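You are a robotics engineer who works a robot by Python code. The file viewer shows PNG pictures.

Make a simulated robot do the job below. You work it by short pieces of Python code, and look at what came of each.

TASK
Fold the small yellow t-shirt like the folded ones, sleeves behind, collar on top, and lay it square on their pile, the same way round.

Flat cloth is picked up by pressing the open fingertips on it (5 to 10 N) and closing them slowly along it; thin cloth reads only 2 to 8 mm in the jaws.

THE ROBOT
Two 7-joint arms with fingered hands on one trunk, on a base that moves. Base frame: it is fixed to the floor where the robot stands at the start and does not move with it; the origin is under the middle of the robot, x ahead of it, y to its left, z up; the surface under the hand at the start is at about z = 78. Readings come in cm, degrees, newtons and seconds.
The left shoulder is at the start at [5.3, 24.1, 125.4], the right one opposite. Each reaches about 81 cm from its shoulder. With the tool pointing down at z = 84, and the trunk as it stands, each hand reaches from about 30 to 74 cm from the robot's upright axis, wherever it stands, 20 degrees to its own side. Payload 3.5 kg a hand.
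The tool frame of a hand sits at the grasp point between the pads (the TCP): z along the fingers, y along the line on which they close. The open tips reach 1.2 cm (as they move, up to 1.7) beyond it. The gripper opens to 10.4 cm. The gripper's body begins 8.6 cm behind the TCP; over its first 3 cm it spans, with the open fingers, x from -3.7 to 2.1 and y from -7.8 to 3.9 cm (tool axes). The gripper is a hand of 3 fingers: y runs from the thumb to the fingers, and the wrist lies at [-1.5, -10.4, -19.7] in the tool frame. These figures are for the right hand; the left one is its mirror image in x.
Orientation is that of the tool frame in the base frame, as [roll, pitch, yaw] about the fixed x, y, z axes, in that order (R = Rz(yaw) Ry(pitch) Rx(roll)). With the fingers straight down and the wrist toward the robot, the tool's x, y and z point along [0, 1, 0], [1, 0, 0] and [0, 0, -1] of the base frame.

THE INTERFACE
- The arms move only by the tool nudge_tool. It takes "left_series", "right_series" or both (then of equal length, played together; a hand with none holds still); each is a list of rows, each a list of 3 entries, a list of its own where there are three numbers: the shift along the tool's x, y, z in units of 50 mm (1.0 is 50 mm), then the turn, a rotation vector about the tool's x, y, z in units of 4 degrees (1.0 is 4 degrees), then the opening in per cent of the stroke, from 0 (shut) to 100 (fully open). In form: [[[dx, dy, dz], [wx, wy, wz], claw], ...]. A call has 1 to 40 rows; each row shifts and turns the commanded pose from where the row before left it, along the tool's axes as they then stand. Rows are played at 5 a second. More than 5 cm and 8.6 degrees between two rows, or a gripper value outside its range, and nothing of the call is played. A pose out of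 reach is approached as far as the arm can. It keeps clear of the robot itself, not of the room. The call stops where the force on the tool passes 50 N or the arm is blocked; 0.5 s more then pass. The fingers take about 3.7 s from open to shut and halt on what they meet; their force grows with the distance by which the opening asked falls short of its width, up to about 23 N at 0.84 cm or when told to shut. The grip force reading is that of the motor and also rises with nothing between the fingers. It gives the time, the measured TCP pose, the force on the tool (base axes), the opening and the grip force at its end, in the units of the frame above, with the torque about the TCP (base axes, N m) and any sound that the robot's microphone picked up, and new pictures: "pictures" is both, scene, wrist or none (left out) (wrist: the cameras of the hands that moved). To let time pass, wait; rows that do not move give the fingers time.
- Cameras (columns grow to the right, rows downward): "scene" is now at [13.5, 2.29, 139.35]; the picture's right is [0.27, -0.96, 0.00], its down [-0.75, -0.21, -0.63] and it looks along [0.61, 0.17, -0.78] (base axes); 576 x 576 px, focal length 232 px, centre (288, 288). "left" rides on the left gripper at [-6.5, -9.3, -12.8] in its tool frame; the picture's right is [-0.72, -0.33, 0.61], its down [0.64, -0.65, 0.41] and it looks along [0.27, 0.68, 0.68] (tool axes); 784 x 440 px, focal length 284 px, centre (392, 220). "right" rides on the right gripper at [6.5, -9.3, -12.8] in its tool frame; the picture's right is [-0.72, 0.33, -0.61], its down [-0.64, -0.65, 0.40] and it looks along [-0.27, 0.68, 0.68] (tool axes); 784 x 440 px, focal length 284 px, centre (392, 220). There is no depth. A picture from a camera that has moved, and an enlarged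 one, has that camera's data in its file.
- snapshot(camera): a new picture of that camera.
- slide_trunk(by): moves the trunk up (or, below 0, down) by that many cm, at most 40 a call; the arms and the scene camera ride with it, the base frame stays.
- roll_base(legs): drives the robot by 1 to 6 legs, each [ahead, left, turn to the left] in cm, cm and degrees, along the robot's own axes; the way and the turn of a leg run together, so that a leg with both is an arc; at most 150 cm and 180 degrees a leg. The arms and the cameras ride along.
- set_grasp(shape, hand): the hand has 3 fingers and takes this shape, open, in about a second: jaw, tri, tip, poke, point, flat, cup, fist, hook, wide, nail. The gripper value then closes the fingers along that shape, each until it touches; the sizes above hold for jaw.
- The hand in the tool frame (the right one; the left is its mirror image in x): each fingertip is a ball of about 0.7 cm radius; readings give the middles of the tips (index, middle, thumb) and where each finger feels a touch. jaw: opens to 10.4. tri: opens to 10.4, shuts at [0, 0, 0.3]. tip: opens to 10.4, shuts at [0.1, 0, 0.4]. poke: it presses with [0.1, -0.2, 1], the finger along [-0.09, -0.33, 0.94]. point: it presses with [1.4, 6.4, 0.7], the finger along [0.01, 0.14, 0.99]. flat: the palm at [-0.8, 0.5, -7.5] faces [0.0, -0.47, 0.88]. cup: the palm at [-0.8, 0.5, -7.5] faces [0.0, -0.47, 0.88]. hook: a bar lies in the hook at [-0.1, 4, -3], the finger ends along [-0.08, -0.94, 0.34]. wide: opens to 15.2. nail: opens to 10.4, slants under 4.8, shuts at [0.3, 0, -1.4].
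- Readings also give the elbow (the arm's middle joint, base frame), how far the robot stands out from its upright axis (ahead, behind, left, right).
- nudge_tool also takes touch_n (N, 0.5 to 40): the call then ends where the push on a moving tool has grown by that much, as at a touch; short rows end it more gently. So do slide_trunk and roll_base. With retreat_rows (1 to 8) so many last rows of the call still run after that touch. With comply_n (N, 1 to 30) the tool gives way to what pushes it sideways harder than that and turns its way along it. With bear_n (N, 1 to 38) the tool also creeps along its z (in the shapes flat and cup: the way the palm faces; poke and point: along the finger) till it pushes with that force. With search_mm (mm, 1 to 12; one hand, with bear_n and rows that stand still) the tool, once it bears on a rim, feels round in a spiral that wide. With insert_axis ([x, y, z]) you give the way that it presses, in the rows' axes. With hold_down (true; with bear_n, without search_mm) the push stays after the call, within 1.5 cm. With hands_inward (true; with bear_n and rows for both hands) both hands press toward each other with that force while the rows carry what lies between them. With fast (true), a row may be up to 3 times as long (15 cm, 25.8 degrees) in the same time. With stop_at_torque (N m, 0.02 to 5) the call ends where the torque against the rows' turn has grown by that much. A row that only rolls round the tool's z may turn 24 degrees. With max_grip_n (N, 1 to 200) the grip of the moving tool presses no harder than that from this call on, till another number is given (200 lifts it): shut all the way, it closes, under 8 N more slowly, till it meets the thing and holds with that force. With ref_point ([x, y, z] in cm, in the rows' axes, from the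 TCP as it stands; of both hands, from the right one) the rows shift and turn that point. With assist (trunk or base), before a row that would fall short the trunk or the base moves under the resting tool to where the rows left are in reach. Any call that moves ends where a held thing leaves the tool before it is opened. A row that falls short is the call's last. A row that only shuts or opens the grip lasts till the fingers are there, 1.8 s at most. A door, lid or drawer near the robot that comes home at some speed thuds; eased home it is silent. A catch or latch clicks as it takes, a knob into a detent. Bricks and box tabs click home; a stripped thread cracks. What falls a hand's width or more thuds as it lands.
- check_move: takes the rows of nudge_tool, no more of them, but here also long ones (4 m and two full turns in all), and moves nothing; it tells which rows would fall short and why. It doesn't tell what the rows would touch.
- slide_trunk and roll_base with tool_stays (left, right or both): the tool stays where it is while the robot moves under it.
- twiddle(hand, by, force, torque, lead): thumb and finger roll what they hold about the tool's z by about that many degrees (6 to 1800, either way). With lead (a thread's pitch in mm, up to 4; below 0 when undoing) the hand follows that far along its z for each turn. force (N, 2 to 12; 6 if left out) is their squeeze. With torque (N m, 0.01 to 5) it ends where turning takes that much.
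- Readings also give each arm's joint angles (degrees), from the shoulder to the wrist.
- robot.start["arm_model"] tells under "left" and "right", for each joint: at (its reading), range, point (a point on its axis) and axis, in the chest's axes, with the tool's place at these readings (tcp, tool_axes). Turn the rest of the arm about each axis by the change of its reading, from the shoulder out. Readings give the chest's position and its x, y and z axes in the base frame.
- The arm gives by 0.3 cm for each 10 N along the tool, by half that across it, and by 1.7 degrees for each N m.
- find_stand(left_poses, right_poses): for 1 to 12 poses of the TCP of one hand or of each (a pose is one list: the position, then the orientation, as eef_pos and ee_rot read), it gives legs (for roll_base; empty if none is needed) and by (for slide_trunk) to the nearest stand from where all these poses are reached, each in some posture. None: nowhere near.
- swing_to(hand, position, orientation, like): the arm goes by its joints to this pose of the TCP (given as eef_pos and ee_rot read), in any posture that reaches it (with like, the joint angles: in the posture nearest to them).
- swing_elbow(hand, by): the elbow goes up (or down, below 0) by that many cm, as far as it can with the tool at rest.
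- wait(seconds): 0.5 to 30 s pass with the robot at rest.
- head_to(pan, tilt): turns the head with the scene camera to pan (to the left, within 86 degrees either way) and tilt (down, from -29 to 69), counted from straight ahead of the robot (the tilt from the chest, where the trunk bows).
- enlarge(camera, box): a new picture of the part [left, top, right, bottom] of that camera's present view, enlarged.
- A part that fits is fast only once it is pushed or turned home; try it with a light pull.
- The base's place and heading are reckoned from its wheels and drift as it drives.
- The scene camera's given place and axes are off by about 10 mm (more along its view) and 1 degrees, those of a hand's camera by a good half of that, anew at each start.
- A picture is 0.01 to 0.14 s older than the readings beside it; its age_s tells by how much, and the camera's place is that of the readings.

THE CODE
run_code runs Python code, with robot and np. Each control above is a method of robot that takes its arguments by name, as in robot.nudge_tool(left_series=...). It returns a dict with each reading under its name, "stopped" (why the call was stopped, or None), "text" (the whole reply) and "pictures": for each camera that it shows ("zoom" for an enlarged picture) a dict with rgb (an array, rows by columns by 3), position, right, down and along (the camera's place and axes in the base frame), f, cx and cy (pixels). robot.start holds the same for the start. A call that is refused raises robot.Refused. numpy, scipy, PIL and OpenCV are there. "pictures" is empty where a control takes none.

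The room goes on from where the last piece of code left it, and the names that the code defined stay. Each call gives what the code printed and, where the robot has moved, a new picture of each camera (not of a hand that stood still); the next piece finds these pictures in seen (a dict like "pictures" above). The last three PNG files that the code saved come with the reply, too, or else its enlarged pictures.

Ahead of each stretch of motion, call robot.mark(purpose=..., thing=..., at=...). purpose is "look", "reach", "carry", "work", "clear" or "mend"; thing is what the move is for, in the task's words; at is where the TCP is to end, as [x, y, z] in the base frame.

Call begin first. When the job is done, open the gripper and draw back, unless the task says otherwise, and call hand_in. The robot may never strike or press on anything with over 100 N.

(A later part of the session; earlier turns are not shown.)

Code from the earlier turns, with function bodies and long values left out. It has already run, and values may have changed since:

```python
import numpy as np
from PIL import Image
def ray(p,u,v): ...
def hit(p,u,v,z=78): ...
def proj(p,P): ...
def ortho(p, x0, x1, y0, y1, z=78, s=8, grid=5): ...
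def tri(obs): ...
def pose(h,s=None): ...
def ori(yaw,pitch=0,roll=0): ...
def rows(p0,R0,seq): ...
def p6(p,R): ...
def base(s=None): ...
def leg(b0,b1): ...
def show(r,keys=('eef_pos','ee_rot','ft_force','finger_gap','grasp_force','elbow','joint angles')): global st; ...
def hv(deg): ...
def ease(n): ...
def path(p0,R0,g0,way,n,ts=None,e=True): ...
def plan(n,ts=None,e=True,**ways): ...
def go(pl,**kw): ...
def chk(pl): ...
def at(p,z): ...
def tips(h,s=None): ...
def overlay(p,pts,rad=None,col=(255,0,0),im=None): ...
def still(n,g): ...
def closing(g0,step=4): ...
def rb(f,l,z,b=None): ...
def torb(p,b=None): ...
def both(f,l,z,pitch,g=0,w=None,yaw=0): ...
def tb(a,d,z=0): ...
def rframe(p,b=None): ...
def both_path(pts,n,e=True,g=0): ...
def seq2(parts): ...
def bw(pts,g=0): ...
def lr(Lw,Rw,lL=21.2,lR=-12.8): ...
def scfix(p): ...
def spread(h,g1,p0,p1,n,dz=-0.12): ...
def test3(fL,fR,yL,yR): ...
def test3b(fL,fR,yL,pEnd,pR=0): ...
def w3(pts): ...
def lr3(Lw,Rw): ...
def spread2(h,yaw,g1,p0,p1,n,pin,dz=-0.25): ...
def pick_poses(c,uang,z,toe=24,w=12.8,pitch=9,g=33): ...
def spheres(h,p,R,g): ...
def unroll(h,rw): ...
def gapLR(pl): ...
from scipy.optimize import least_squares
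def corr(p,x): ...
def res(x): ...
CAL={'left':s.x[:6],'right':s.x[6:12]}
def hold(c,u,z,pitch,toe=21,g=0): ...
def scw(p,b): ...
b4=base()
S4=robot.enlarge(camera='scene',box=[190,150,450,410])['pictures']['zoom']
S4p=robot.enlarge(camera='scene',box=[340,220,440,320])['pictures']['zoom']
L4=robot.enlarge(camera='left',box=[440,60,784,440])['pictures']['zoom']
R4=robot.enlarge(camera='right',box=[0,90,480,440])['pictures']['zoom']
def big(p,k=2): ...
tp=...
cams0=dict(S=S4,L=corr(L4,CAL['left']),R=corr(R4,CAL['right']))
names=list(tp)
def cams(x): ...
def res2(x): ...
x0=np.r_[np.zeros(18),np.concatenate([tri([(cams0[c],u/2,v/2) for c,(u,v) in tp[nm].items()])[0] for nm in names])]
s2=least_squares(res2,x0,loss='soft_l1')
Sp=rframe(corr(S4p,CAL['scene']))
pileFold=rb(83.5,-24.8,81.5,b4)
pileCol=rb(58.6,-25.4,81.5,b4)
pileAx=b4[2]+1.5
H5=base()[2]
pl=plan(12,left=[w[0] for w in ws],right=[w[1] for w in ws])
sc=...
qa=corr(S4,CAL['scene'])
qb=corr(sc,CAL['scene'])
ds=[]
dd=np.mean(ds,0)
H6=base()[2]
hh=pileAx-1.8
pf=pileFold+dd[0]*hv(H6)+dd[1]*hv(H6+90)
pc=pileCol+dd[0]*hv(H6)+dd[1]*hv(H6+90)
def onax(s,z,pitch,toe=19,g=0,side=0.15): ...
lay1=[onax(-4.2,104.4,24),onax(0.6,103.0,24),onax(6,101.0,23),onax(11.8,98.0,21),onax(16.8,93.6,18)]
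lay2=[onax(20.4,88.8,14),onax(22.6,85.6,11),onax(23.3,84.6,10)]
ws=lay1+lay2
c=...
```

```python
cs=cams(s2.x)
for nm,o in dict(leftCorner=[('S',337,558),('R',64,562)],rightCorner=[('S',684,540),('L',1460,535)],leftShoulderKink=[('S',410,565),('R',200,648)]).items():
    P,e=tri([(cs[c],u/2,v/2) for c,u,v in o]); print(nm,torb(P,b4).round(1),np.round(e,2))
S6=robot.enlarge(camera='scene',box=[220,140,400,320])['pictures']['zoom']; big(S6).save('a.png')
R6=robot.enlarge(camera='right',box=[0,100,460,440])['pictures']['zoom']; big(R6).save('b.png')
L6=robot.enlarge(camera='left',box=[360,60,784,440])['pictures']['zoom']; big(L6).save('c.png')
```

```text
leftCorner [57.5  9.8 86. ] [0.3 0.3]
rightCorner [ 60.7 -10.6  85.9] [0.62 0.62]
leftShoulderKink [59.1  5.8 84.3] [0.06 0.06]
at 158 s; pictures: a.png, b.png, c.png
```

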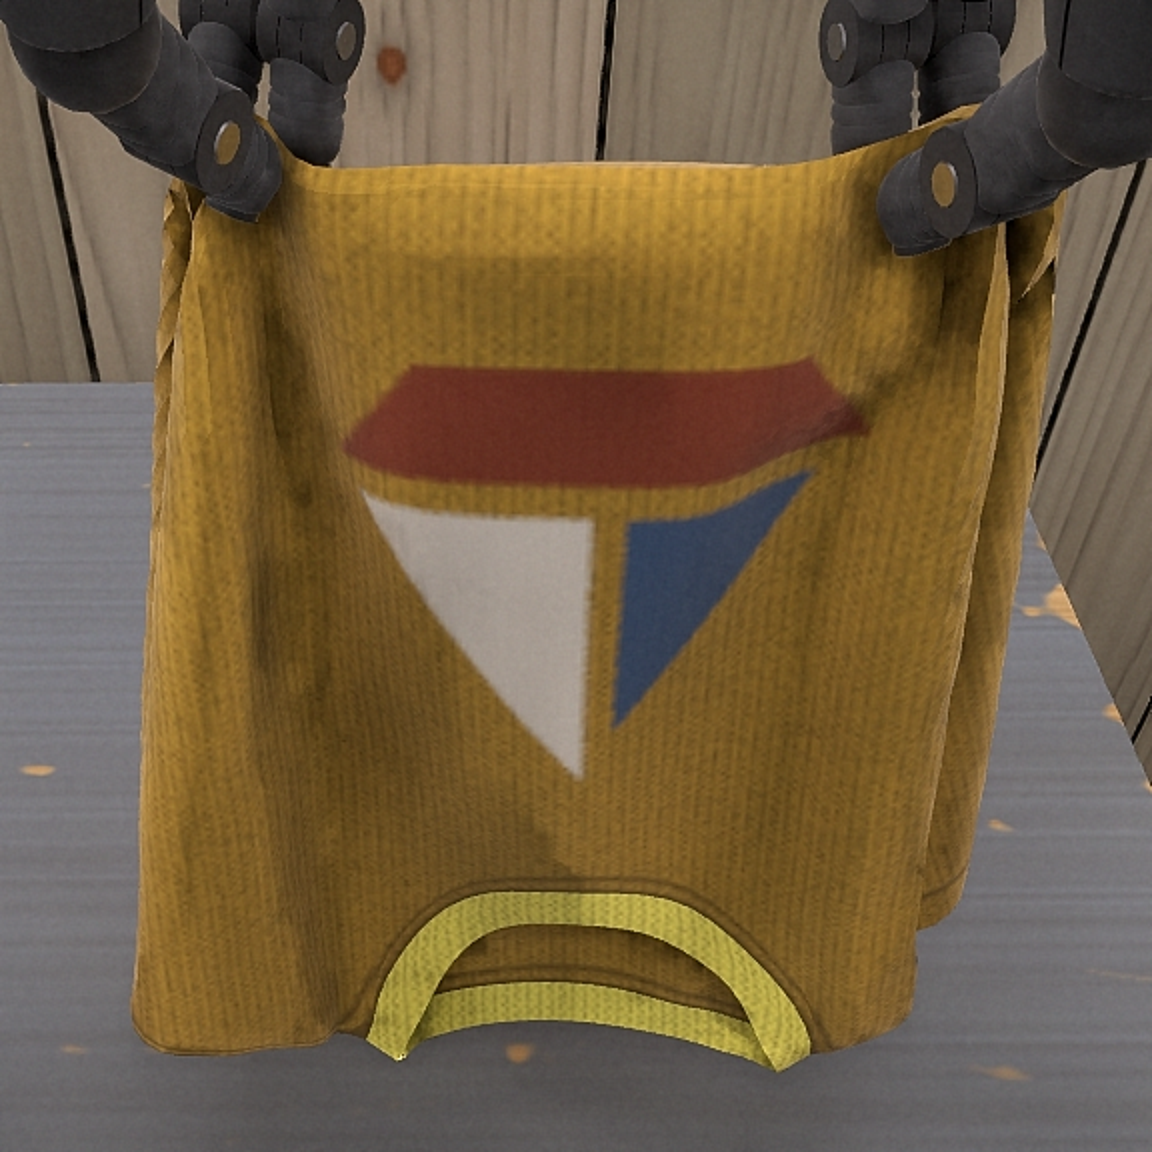

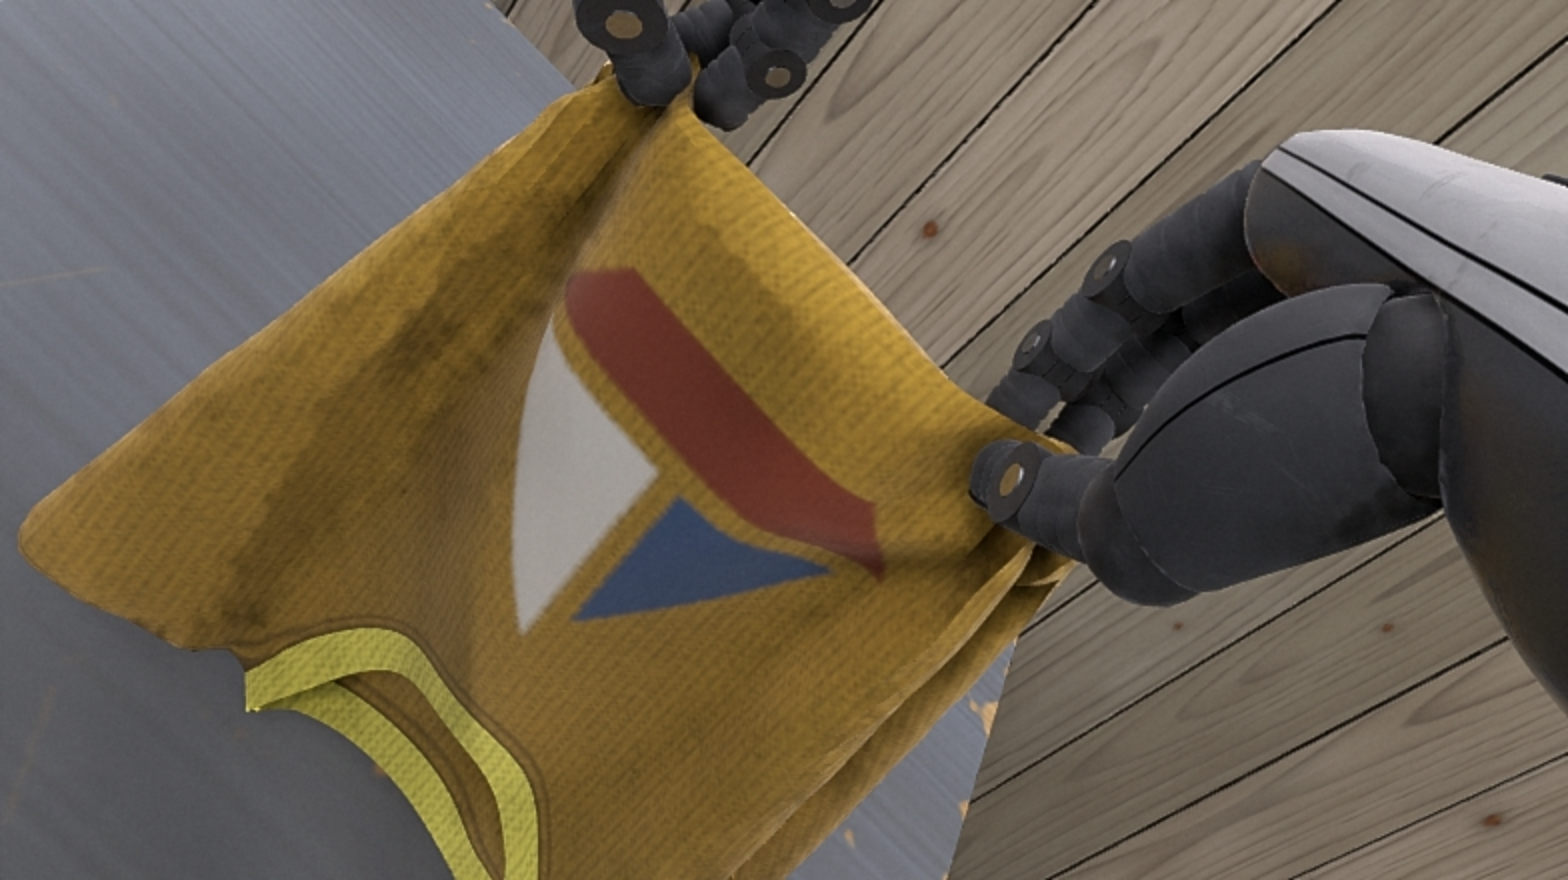

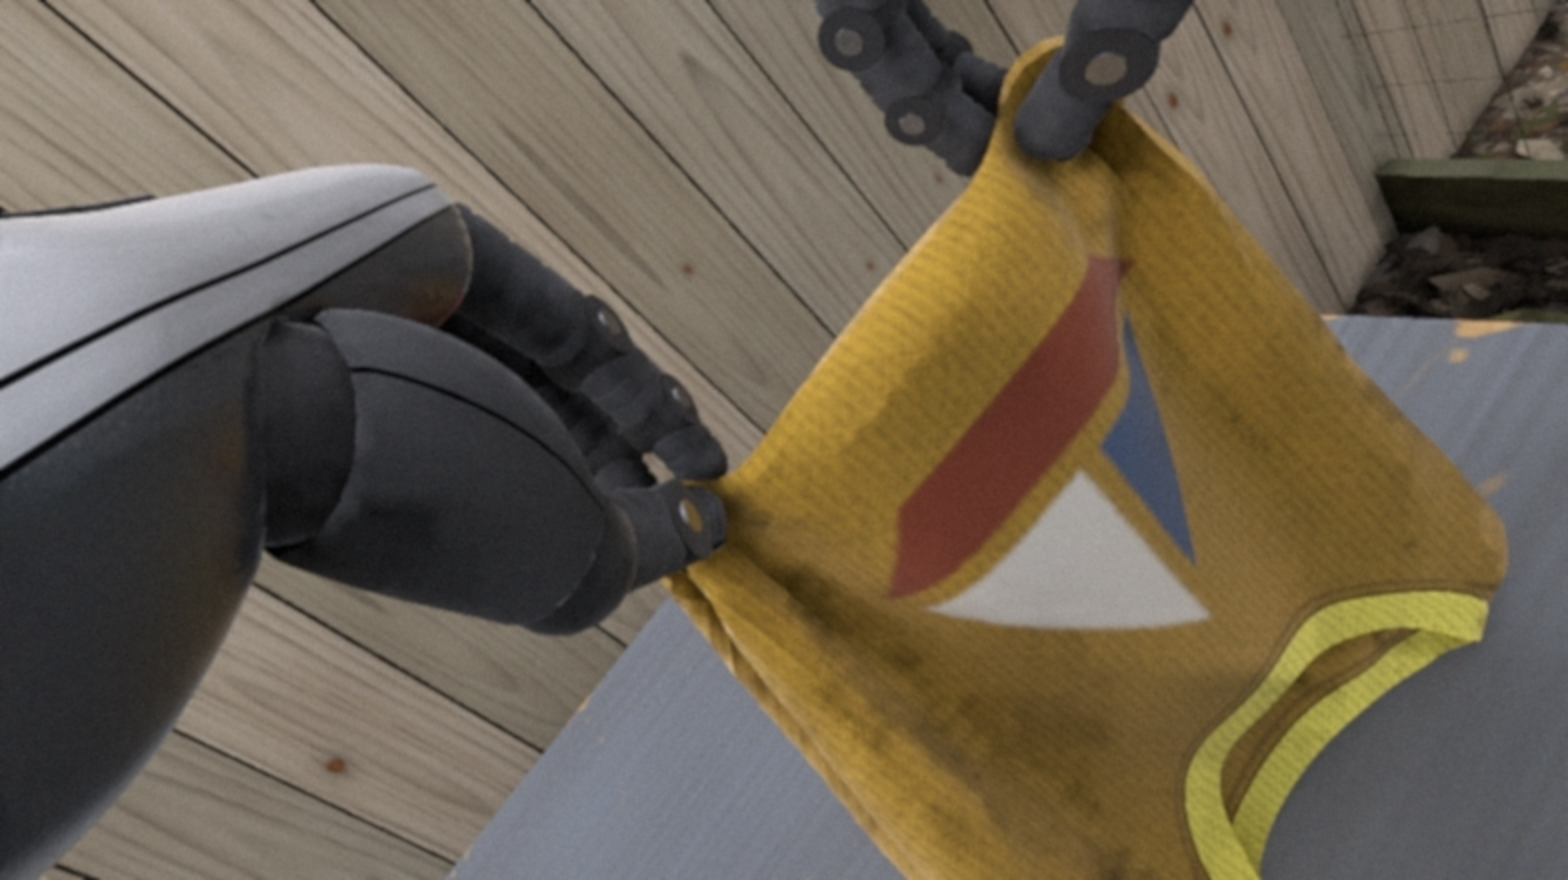

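```python
robot.mark(purpose='carry',thing='folded yellow t-shirt',at=[float(x) for x in lay2[-1][1][0]])
pl=plan(24,left=[w[0] for w in lay1],right=[w[1] for w in lay1]); print(gapLR(pl).min())
c=robot.check_move(**pl); print(c['text'].split('\n')[0])
if 'fall short' not in c['text']:
    r=go(pl)
    sc=robot.enlarge(camera='scene',box=[240,170,380,310])['pictures']['zoom']; big(sc).save('a.png')
```

```text
3.4
every row is in reach
stopped: None | t 163.4 | base [148.02, -40.35, 93.3] | trunk [-15.9, 59.5] | chest [147.29, -30.57, 106.49] | out [76.0, 24.0, 42.0, 40.0]
  left {'eef_pos': [137.84, 31.16, 93.5], 'ee_rot': [161.8, -0.1, 163.4], 'ft_force': [1.2, -0.4, -0.6], 'finger_gap': 0.38, 'grasp_force': 13.6, 'elbow': [111.1, -2.2, 104.4], 'joint angles': [101.2, 25.7, -77.7, 84.0, 48.1, -57.3, 45.9]}
  right {'eef_pos': [150.12, 31.77, 93.44], 'ee_rot': [161.8, 0.2, -158.6], 'ft_force': [0.2, 0.8, -0.6], 'finger_gap': 1.26, 'grasp_force': 14.1, 'elbow': [177.6, 1.2, 98.2], 'joint angles': [86.9, 19.5, -55.2, 84.3, 36.4, -68.8, 34.7]}
  extra {"left joints allow a turn about the tool's z of": [70.0, -100.0], "right joints allow a turn about the tool's z of": [100.0, -80.0]}
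at 163 s; pictures: scene, right, left, a.png
```

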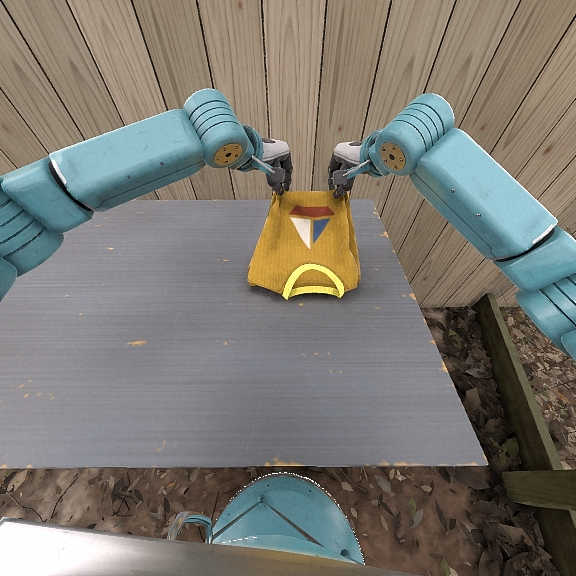

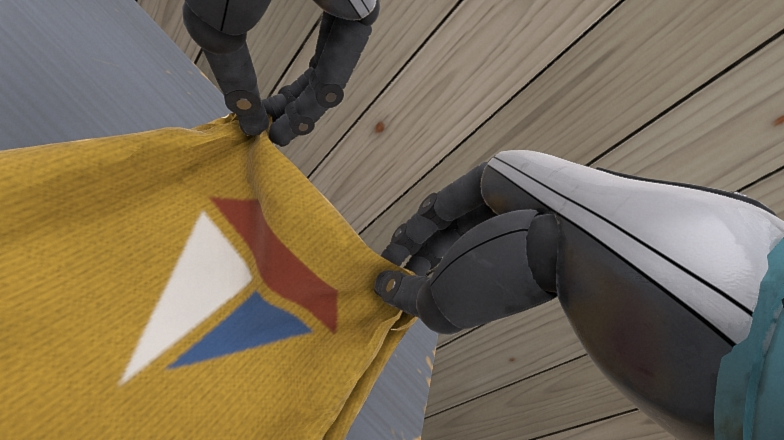

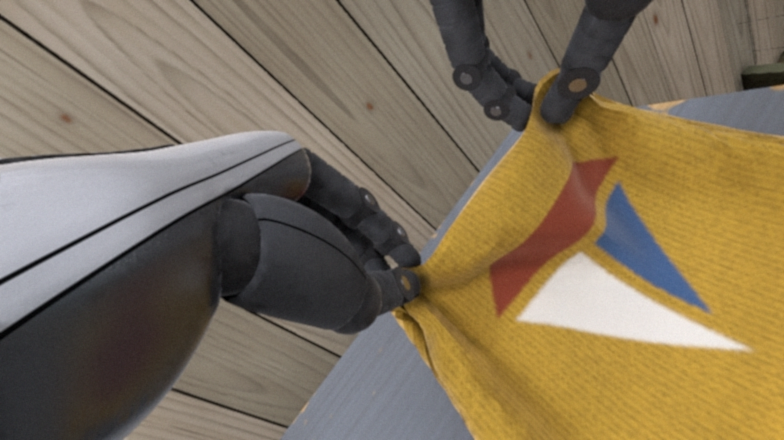

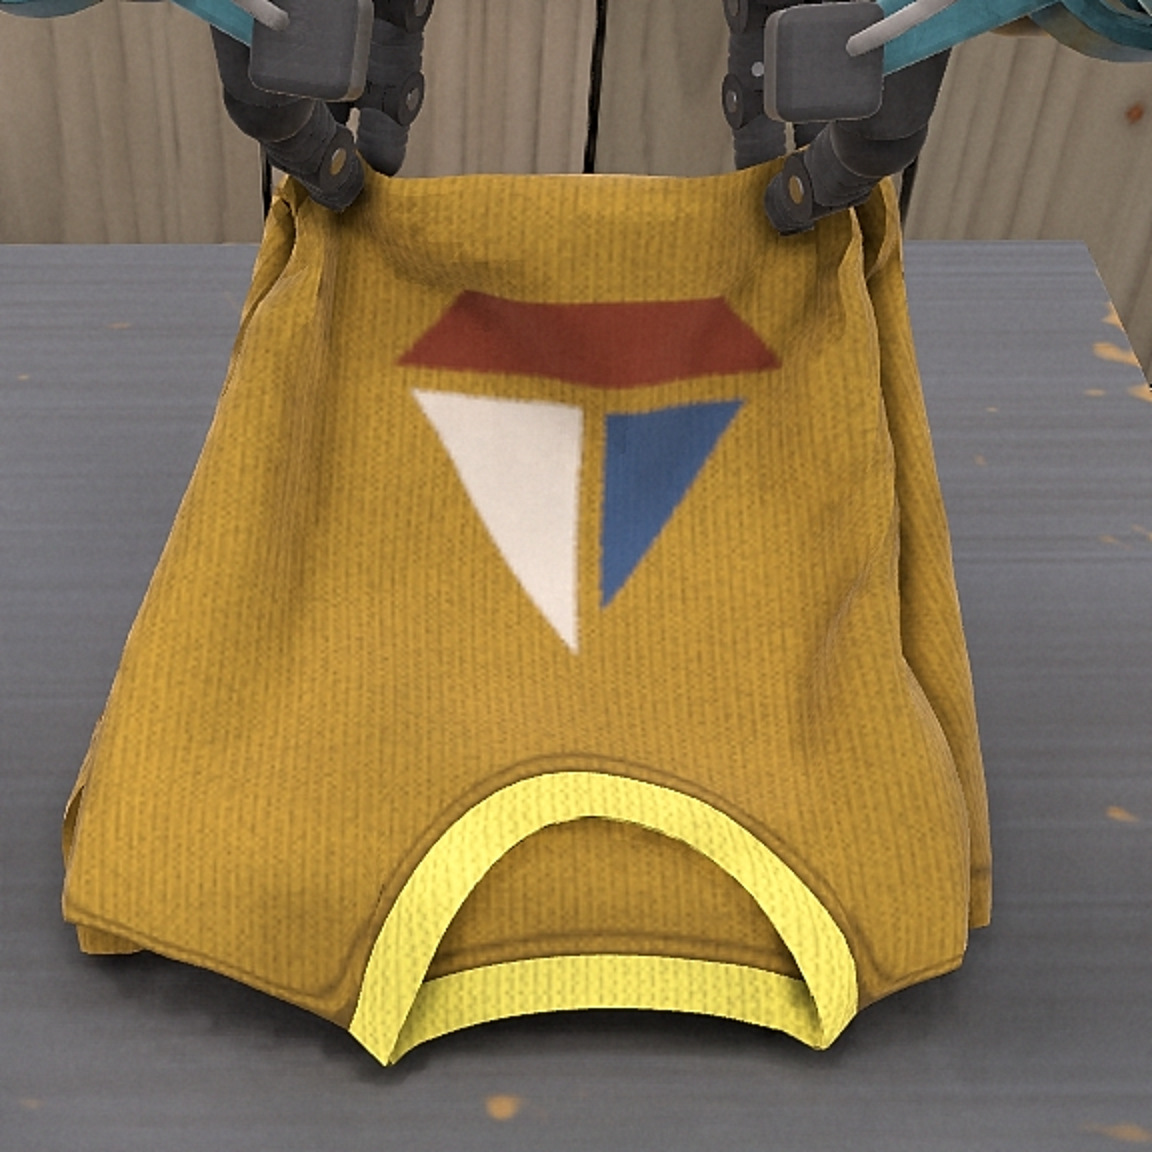

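```python
def pileframe(): return np.array([pc[0],pc[1],pileAx])
q=rframe(corr(sc,CAL['scene']),pileframe())
for nm,(u,v),zs in [('tipL',(388,1064),(79.5,81)),('tipR',(822,1048),(79.5,81)),('shL',(66,915),(81.5,83)),('shR',(963,960),(81.5,83)),('hemL',(80,950),(80.5,82)),('hemR',(990,922),(80.5,82))]:
    print(nm,[hit(q,u/2,v/2,z).round(1).tolist() for z in zs])
pl=plan(14,left=[w[0] for w in lay2],right=[w[1] for w in lay2]); print(gapLR(pl).min())
c=robot.check_move(**pl); print(c['text'].split('\n')[0])
if 'fall short' not in c['text']:
    r=go(pl)
    sc=robot.enlarge(camera='scene',box=[240,180,380,320])['pictures']['zoom']; big(sc).save('a.png')
    ortho(rframe(corr(sc,CAL['scene']),pileframe()),-8,32,-18,18,z=83,s=20,grid=2).save('b.png')
```

```text
tipL [[-3.1, 3.7, 79.5], [-4.2, 3.7, 81.0]]
tipR [[-1.8, -7.7, 79.5], [-3.0, -7.4, 81.0]]
shL [[-0.2, 12.6, 81.5], [-1.4, 12.1, 83.0]]
shR [[-0.3, -11.1, 81.5], [-1.5, -10.6, 83.0]]
hemL [[-0.5, 12.3, 80.5], [-1.8, 11.8, 82.0]]
hemR [[2.0, -12.3, 80.5], [0.7, -11.8, 82.0]]
2.5
every row is in reach
stopped: None | t 166.7 | base [148.02, -40.35, 93.3] | trunk [-15.9, 59.5] | chest [147.27, -30.6, 106.5] | out [83.0, 24.0, 34.0, 33.0]
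  left {'eef_pos': [137.23, 37.55, 84.6], 'ee_rot': [170.2, 0.3, 163.6], 'ft_force': [0.6, -1.0, 0.8], 'finger_gap': 0.38, 'grasp_force': 14.5, 'elbow': [119.4, -0.1, 102.0], 'joint angles': [96.7, 9.5, -77.2, 45.9, 60.5, -47.3, 21.7]}
  right {'eef_pos': [149.63, 38.04, 84.65], 'ee_rot': [170.1, 0.0, -158.5], 'ft_force': [0.0, -0.2, 0.4], 'finger_gap': 1.26, 'grasp_force': 13.9, 'elbow': [170.4, 2.1, 98.9], 'joint angles': [89.0, 5.9, -56.1, 46.9, 42.9, -55.0, 17.3]}
  extra {"left joints allow a turn about the tool's z of": [20.0, -50.0], "right joints allow a turn about the tool's z of": [50.0, -20.0]}
at 167 s; pictures: scene, right, left, a.png, b.png
```

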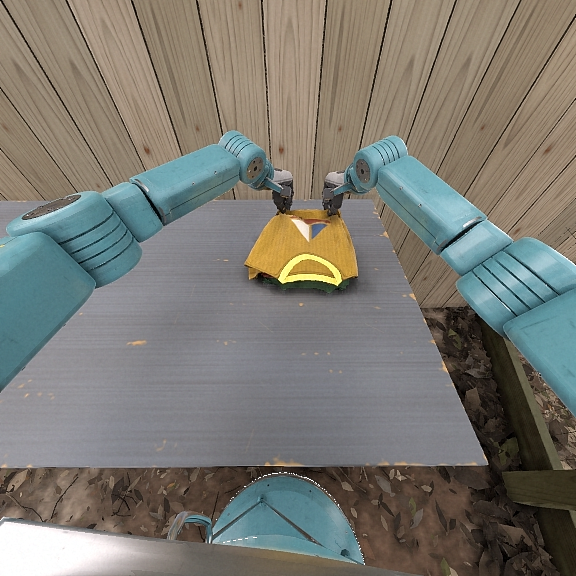

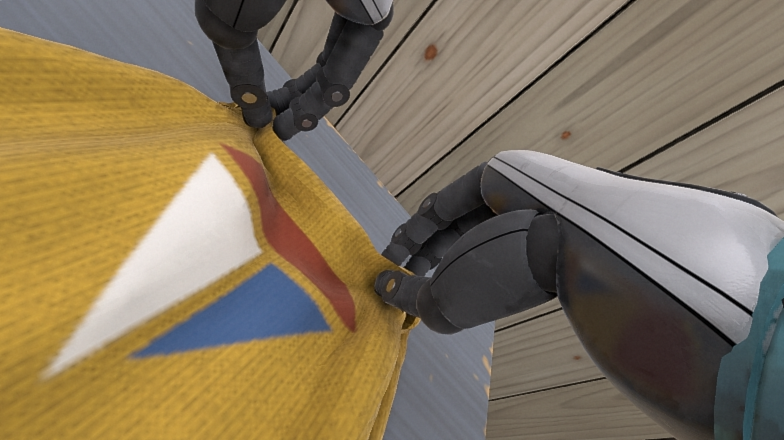

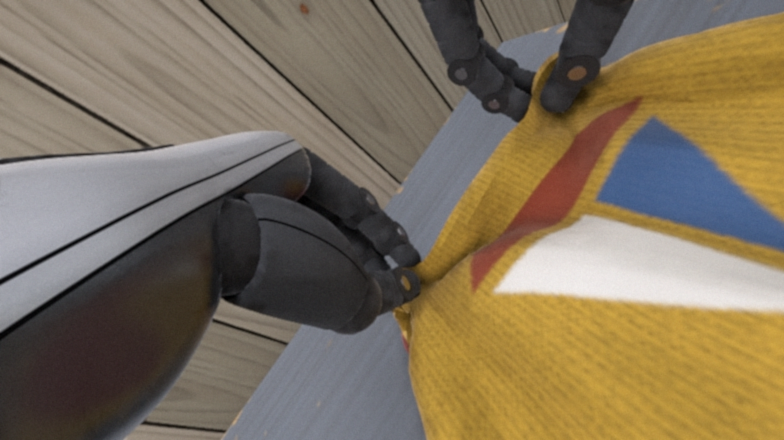

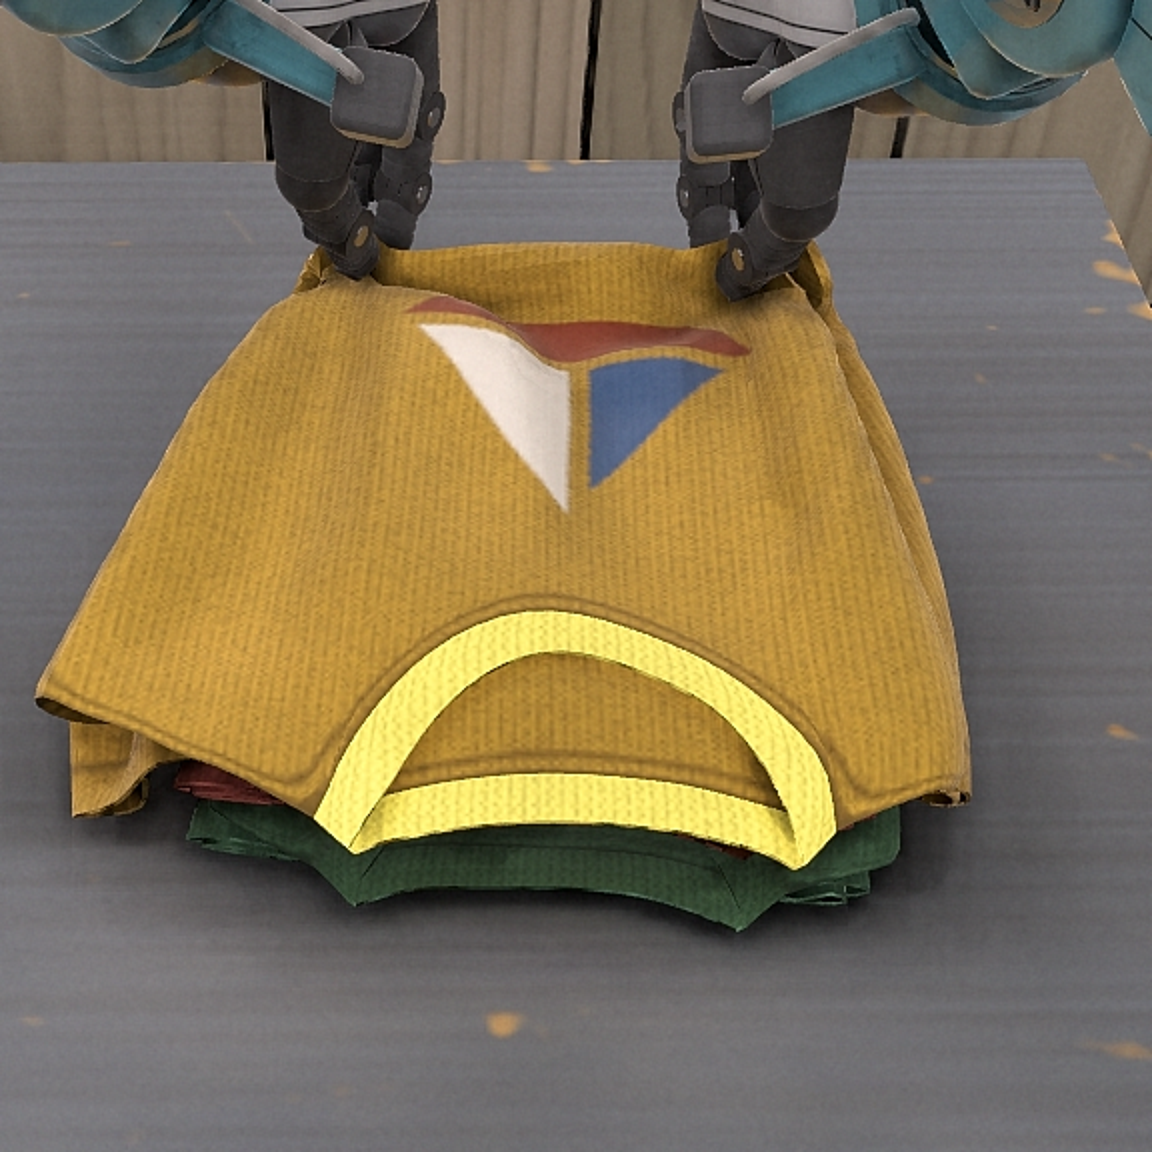

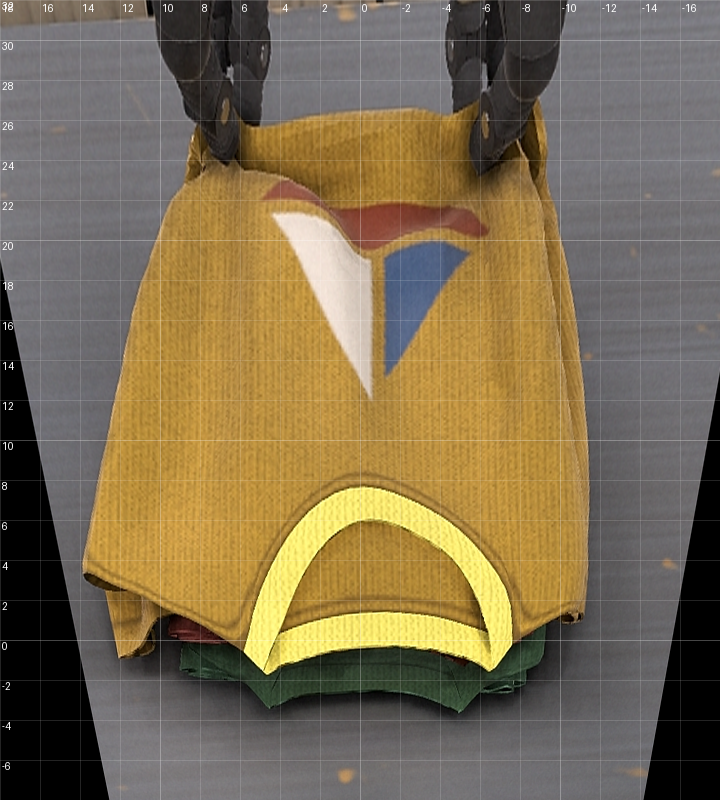

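```python
robot.mark(purpose='mend',thing='yellow t-shirt: back to the table to tighten its sides',at=[float(x) for x in rb(51,30,81)])
up=[onax(22.2,87.5,12),onax(17.5,95,18),onax(12.5,103,23),onax(10,110.5,26)]
pl=plan(20,left=[w[0] for w in up],right=[w[1] for w in up]); print(gapLR(pl).min())
c=robot.check_move(**pl); print(c['text'].split('\n')[0])
if 'fall short' not in c['text']:
    r=go(pl)
    if r['stopped'] is None:
        r=robot.roll_base(legs=[[-4.5,36,0]]); show(r)
        sc=robot.enlarge(camera='scene',box=[220,120,520,330])['pictures']['zoom']; big(sc).save('a.png')
```

```text
2.6
every row is in reach
stopped: None | t 171.3 | base [148.02, -40.35, 93.3] | trunk [-15.9, 59.5] | chest [147.28, -30.53, 106.41] | out [69.0, 24.0, 44.0, 41.0]
  left {'eef_pos': [138.39, 24.35, 110.44], 'ee_rot': [154.0, -0.3, 163.5], 'ft_force': [0.3, -0.1, -0.6], 'finger_gap': 0.38, 'grasp_force': 14.4, 'elbow': [109.1, -3.7, 111.9], 'joint angles': [116.1, 29.9, -69.6, 98.5, 54.9, -72.5, 50.6]}
  right {'eef_pos': [150.74, 25.04, 110.55], 'ee_rot': [154.3, -0.1, -158.4], 'ft_force': [0.6, 0.9, -0.4], 'finger_gap': 1.26, 'grasp_force': 13.7, 'elbow': [178.9, 2.0, 105.5], 'joint angles': [101.1, 21.7, -47.7, 98.4, 43.4, -86.1, 39.6]}
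  extra {"left joints allow a turn about the tool's z of": [100.0, -120.0], "right joints allow a turn about the tool's z of": [120.0, -100.0]}
stopped: None | t 173.9 | base [111.91, -46.78, 93.2] | trunk [-15.8, 59.6] | chest [111.48, -36.91, 106.41] | out [69.0, 24.0, 44.0, 40.0]
  left {'eef_pos': [102.6, 17.99, 110.4], 'ee_rot': [154.0, -0.3, 163.5], 'ft_force': [0.4, 0.1, -0.7], 'finger_gap': 0.38, 'grasp_force': 14.1, 'elbow': [73.3, -10.1, 111.8], 'joint angles': [116.0, 29.9, -69.7, 98.5, 54.9, -72.5, 50.6]}
  right {'eef_pos': [114.88, 18.66, 110.5], 'ee_rot': [154.3, -0.1, -158.4], 'ft_force': [0.5, 0.9, -0.4], 'finger_gap': 1.26, 'grasp_force': 13.2, 'elbow': [143.0, -4.4, 105.5], 'joint angles': [101.0, 21.6, -47.8, 98.4, 43.3, -86.1, 39.7]}
at 174 s; pictures: scene, right, left, a.png
```

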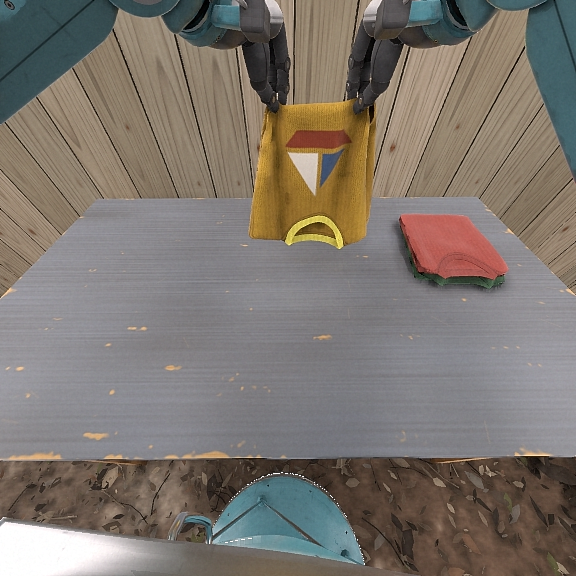

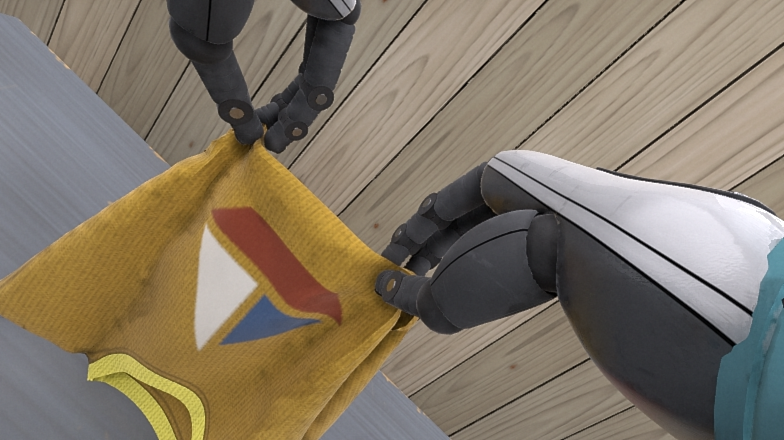

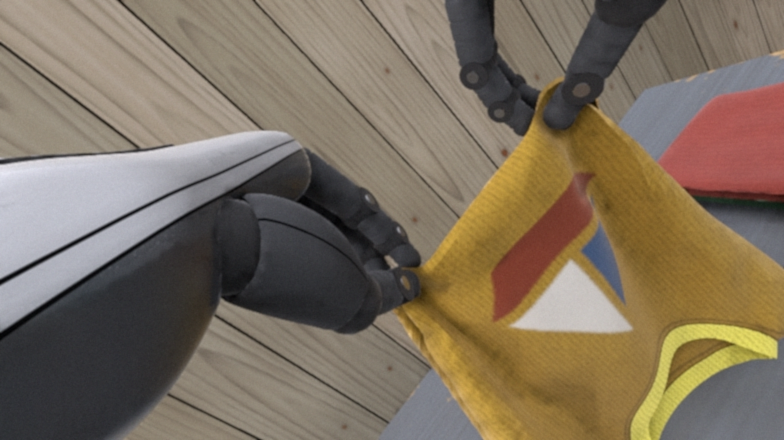

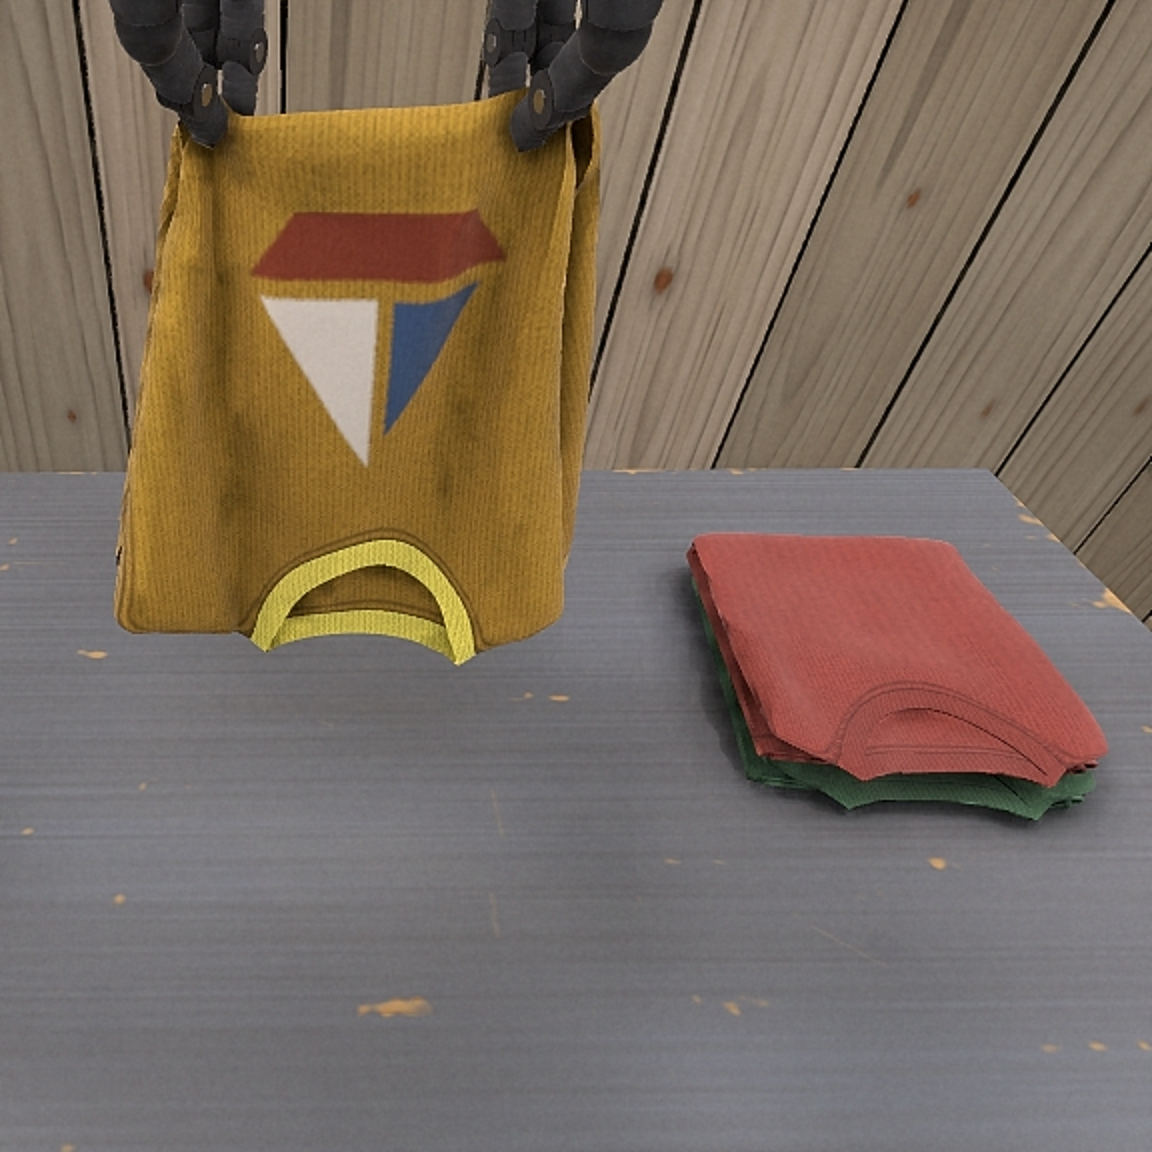

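```python
H7=base()[2]
def hf(f,z,pitch,toe=19,g=0,l=0): return hold(rb(f,l,0),H7,z,pitch,toe=toe,g=g)
a1=[hf(84.5,105.2,35,17)]
a2=[hf(79,101.8,31,17),hf(73,98.5,27,18),hf(66,93.6,22),hf(60.3,87.3,17),hf(56.6,82.6,13),hf(54.8,80.6,11,21)]
pl=seq2([(12,dict(left=[w[0] for w in a1],right=[w[1] for w in a1])),(26,dict(left=[w[0] for w in a2],right=[w[1] for w in a2]))]); print(gapLR(pl).min())
c=robot.check_move(**pl); print(c['text'].split('\n')[0])
if 'fall short' not in c['text']:
    r=go(pl)
    sc=robot.enlarge(camera='scene',box=[230,180,390,340])['pictures']['zoom']; big(sc).save('a.png')
    ortho(rframe(corr(sc,CAL['scene'])),48,88,-20,20,z=79.5,s=20,grid=2).save('b.png')
```

```text
2.9
every row is in reach
stopped: None | t 183.3 | base [111.86, -46.78, 93.2] | trunk [-15.8, 59.6] | chest [111.45, -36.93, 106.4] | out [60.0, 24.0, 46.0, 45.0]
  left {'eef_pos': [102.64, 7.55, 80.64], 'ee_rot': [169.0, 0.1, 162.2], 'ft_force': [1.1, 1.0, 0.6], 'finger_gap': 0.38, 'grasp_force': 13.9, 'elbow': [70.0, -13.0, 97.2], 'joint angles': [85.2, 37.5, -83.4, 121.7, 29.6, -71.9, 68.0]}
  right {'eef_pos': [115.02, 8.28, 80.6], 'ee_rot': [168.9, -0.2, -155.8], 'ft_force': [-0.1, 1.3, 0.0], 'finger_gap': 1.26, 'grasp_force': 13.9, 'elbow': [147.91, -11.4, 89.6], 'joint angles': [65.8, 31.5, -61.6, 121.1, 24.6, -79.9, 51.4]}
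  extra {"left joints allow a turn about the tool's z of": [220.0, -110.0], "right joints allow a turn about the tool's z of": [50.0, -220.0]}
at 183 s; pictures: scene, right, left, a.png, b.png
```

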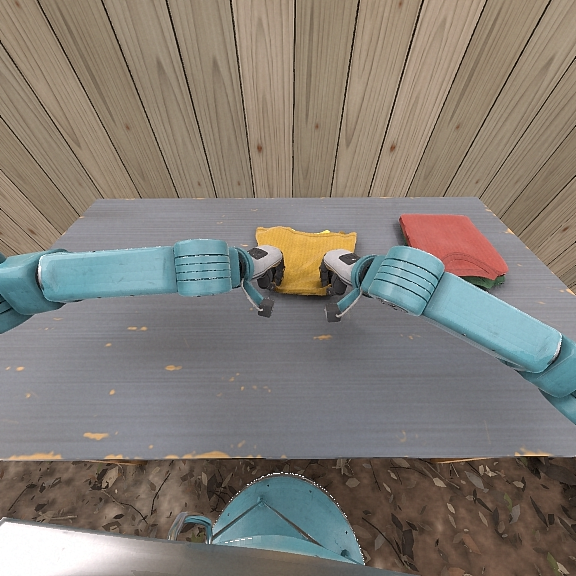

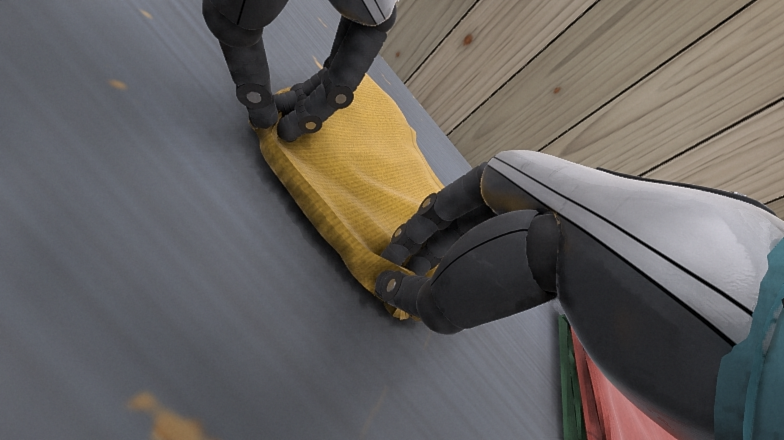

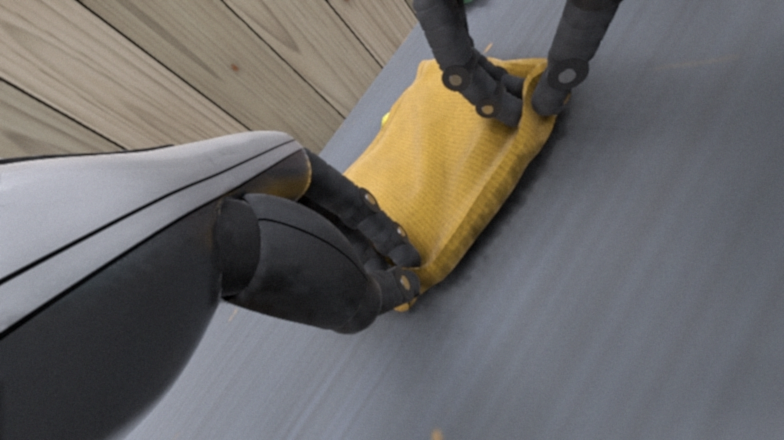

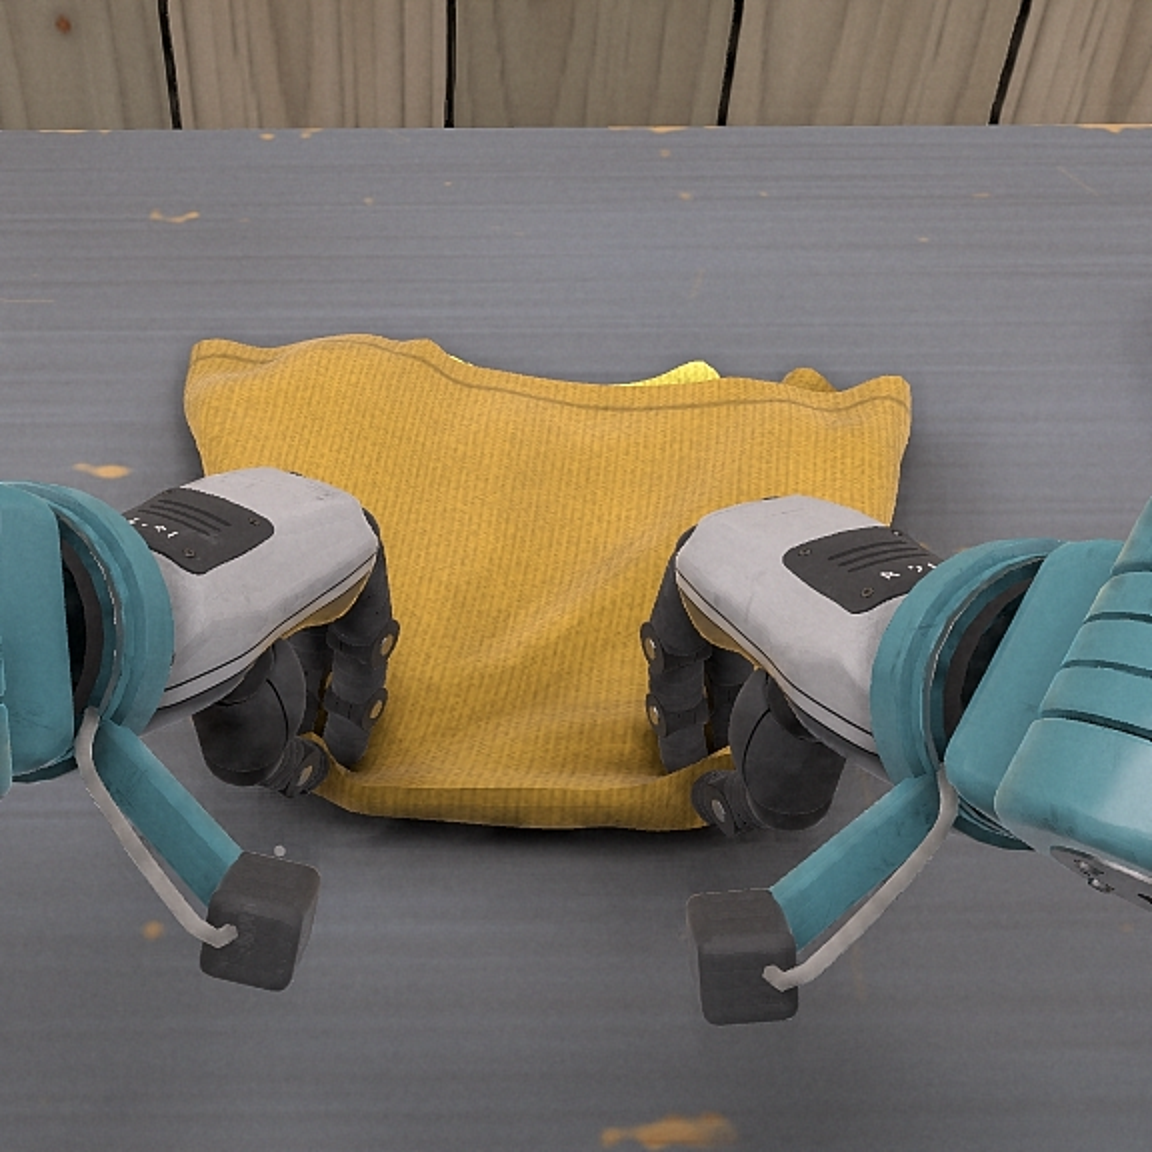

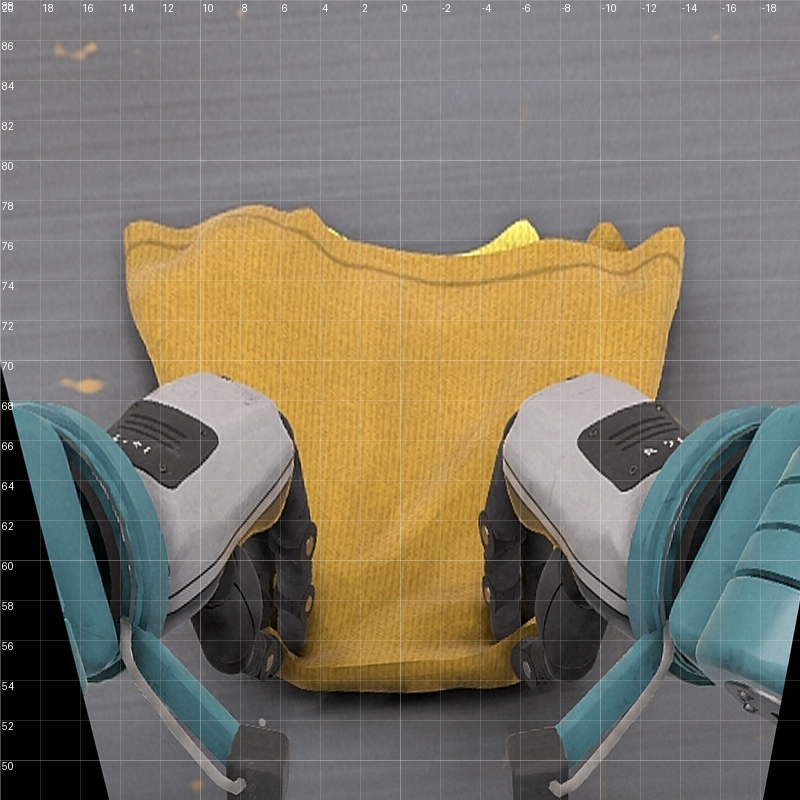

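```python
robot.mark(purpose='mend',thing='yellow t-shirt: open the hem half',at=[float(x) for x in rb(73,-12,88)])
def two(f,z,pitch,w,toe,g,l=0): return pick_poses(rb(f,l,0),H7,z,toe=toe,w=w,pitch=pitch,g=g)
def W(ws): return dict(left=[w[0] for w in ws],right=[w[1] for w in ws])
pl=seq2([(1,W([hf(54.8,80.6,11,21,g=18)])),(3,W([hf(54.0,80.9,9,21,g=34)])),(15,W([two(54,84,7,13.5,20,34),two(62,88,4,19,14,34),two(72,88.5,0,23,8,32)]))]); print(gapLR(pl).min())
c=robot.check_move(**pl); print(c['text'].split('\n')[0])
if 'fall short' not in c['text']:
    r=go(pl)
    Lz=robot.enlarge(camera='left',box=[340,100,784,440])['pictures']['zoom']; Rz=robot.enlarge(camera='right',box=[0,100,460,440])['pictures']['zoom']
    Image.fromarray(Lz['rgb']).save('a.png'); Image.fromarray(Rz['rgb']).save('b.png')
    sc=robot.enlarge(camera='scene',box=[230,180,390,340])['pictures']['zoom']; big(sc).save('c.png')
```

```text
3.3
every row is in reach
stopped: None | t 187.9 | base [111.86, -46.79, 93.2] | trunk [-15.8, 59.6] | chest [111.45, -36.94, 106.43] | out [78.0, 24.0, 40.0, 38.0]
  left {'eef_pos': [96.4, 24.43, 88.45], 'ee_rot': [179.9, -0.1, 175.1], 'ft_force': [0.7, -0.5, -0.2], 'finger_gap': 3.39, 'grasp_force': 0.2, 'elbow': [77.2, -7.8, 103.8], 'joint angles': [99.9, 21.9, -75.2, 69.8, 57.1, -71.0, 40.5]}
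  right {'eef_pos': [119.31, 25.71, 88.55], 'ee_rot': [-179.9, 0.0, -168.7], 'ft_force': [-0.2, 0.5, -0.6], 'finger_gap': 3.39, 'grasp_force': 0.0, 'elbow': [139.7, -4.5, 99.1], 'joint angles': [89.1, 15.6, -53.5, 68.5, 41.9, -80.7, 31.6]}
  extra {"left joints allow a turn about the tool's z of": [60.0, -70.0], "right joints allow a turn about the tool's z of": [70.0, -60.0]}
at 188 s; pictures: scene, right, left, a.png, b.png, c.png
```

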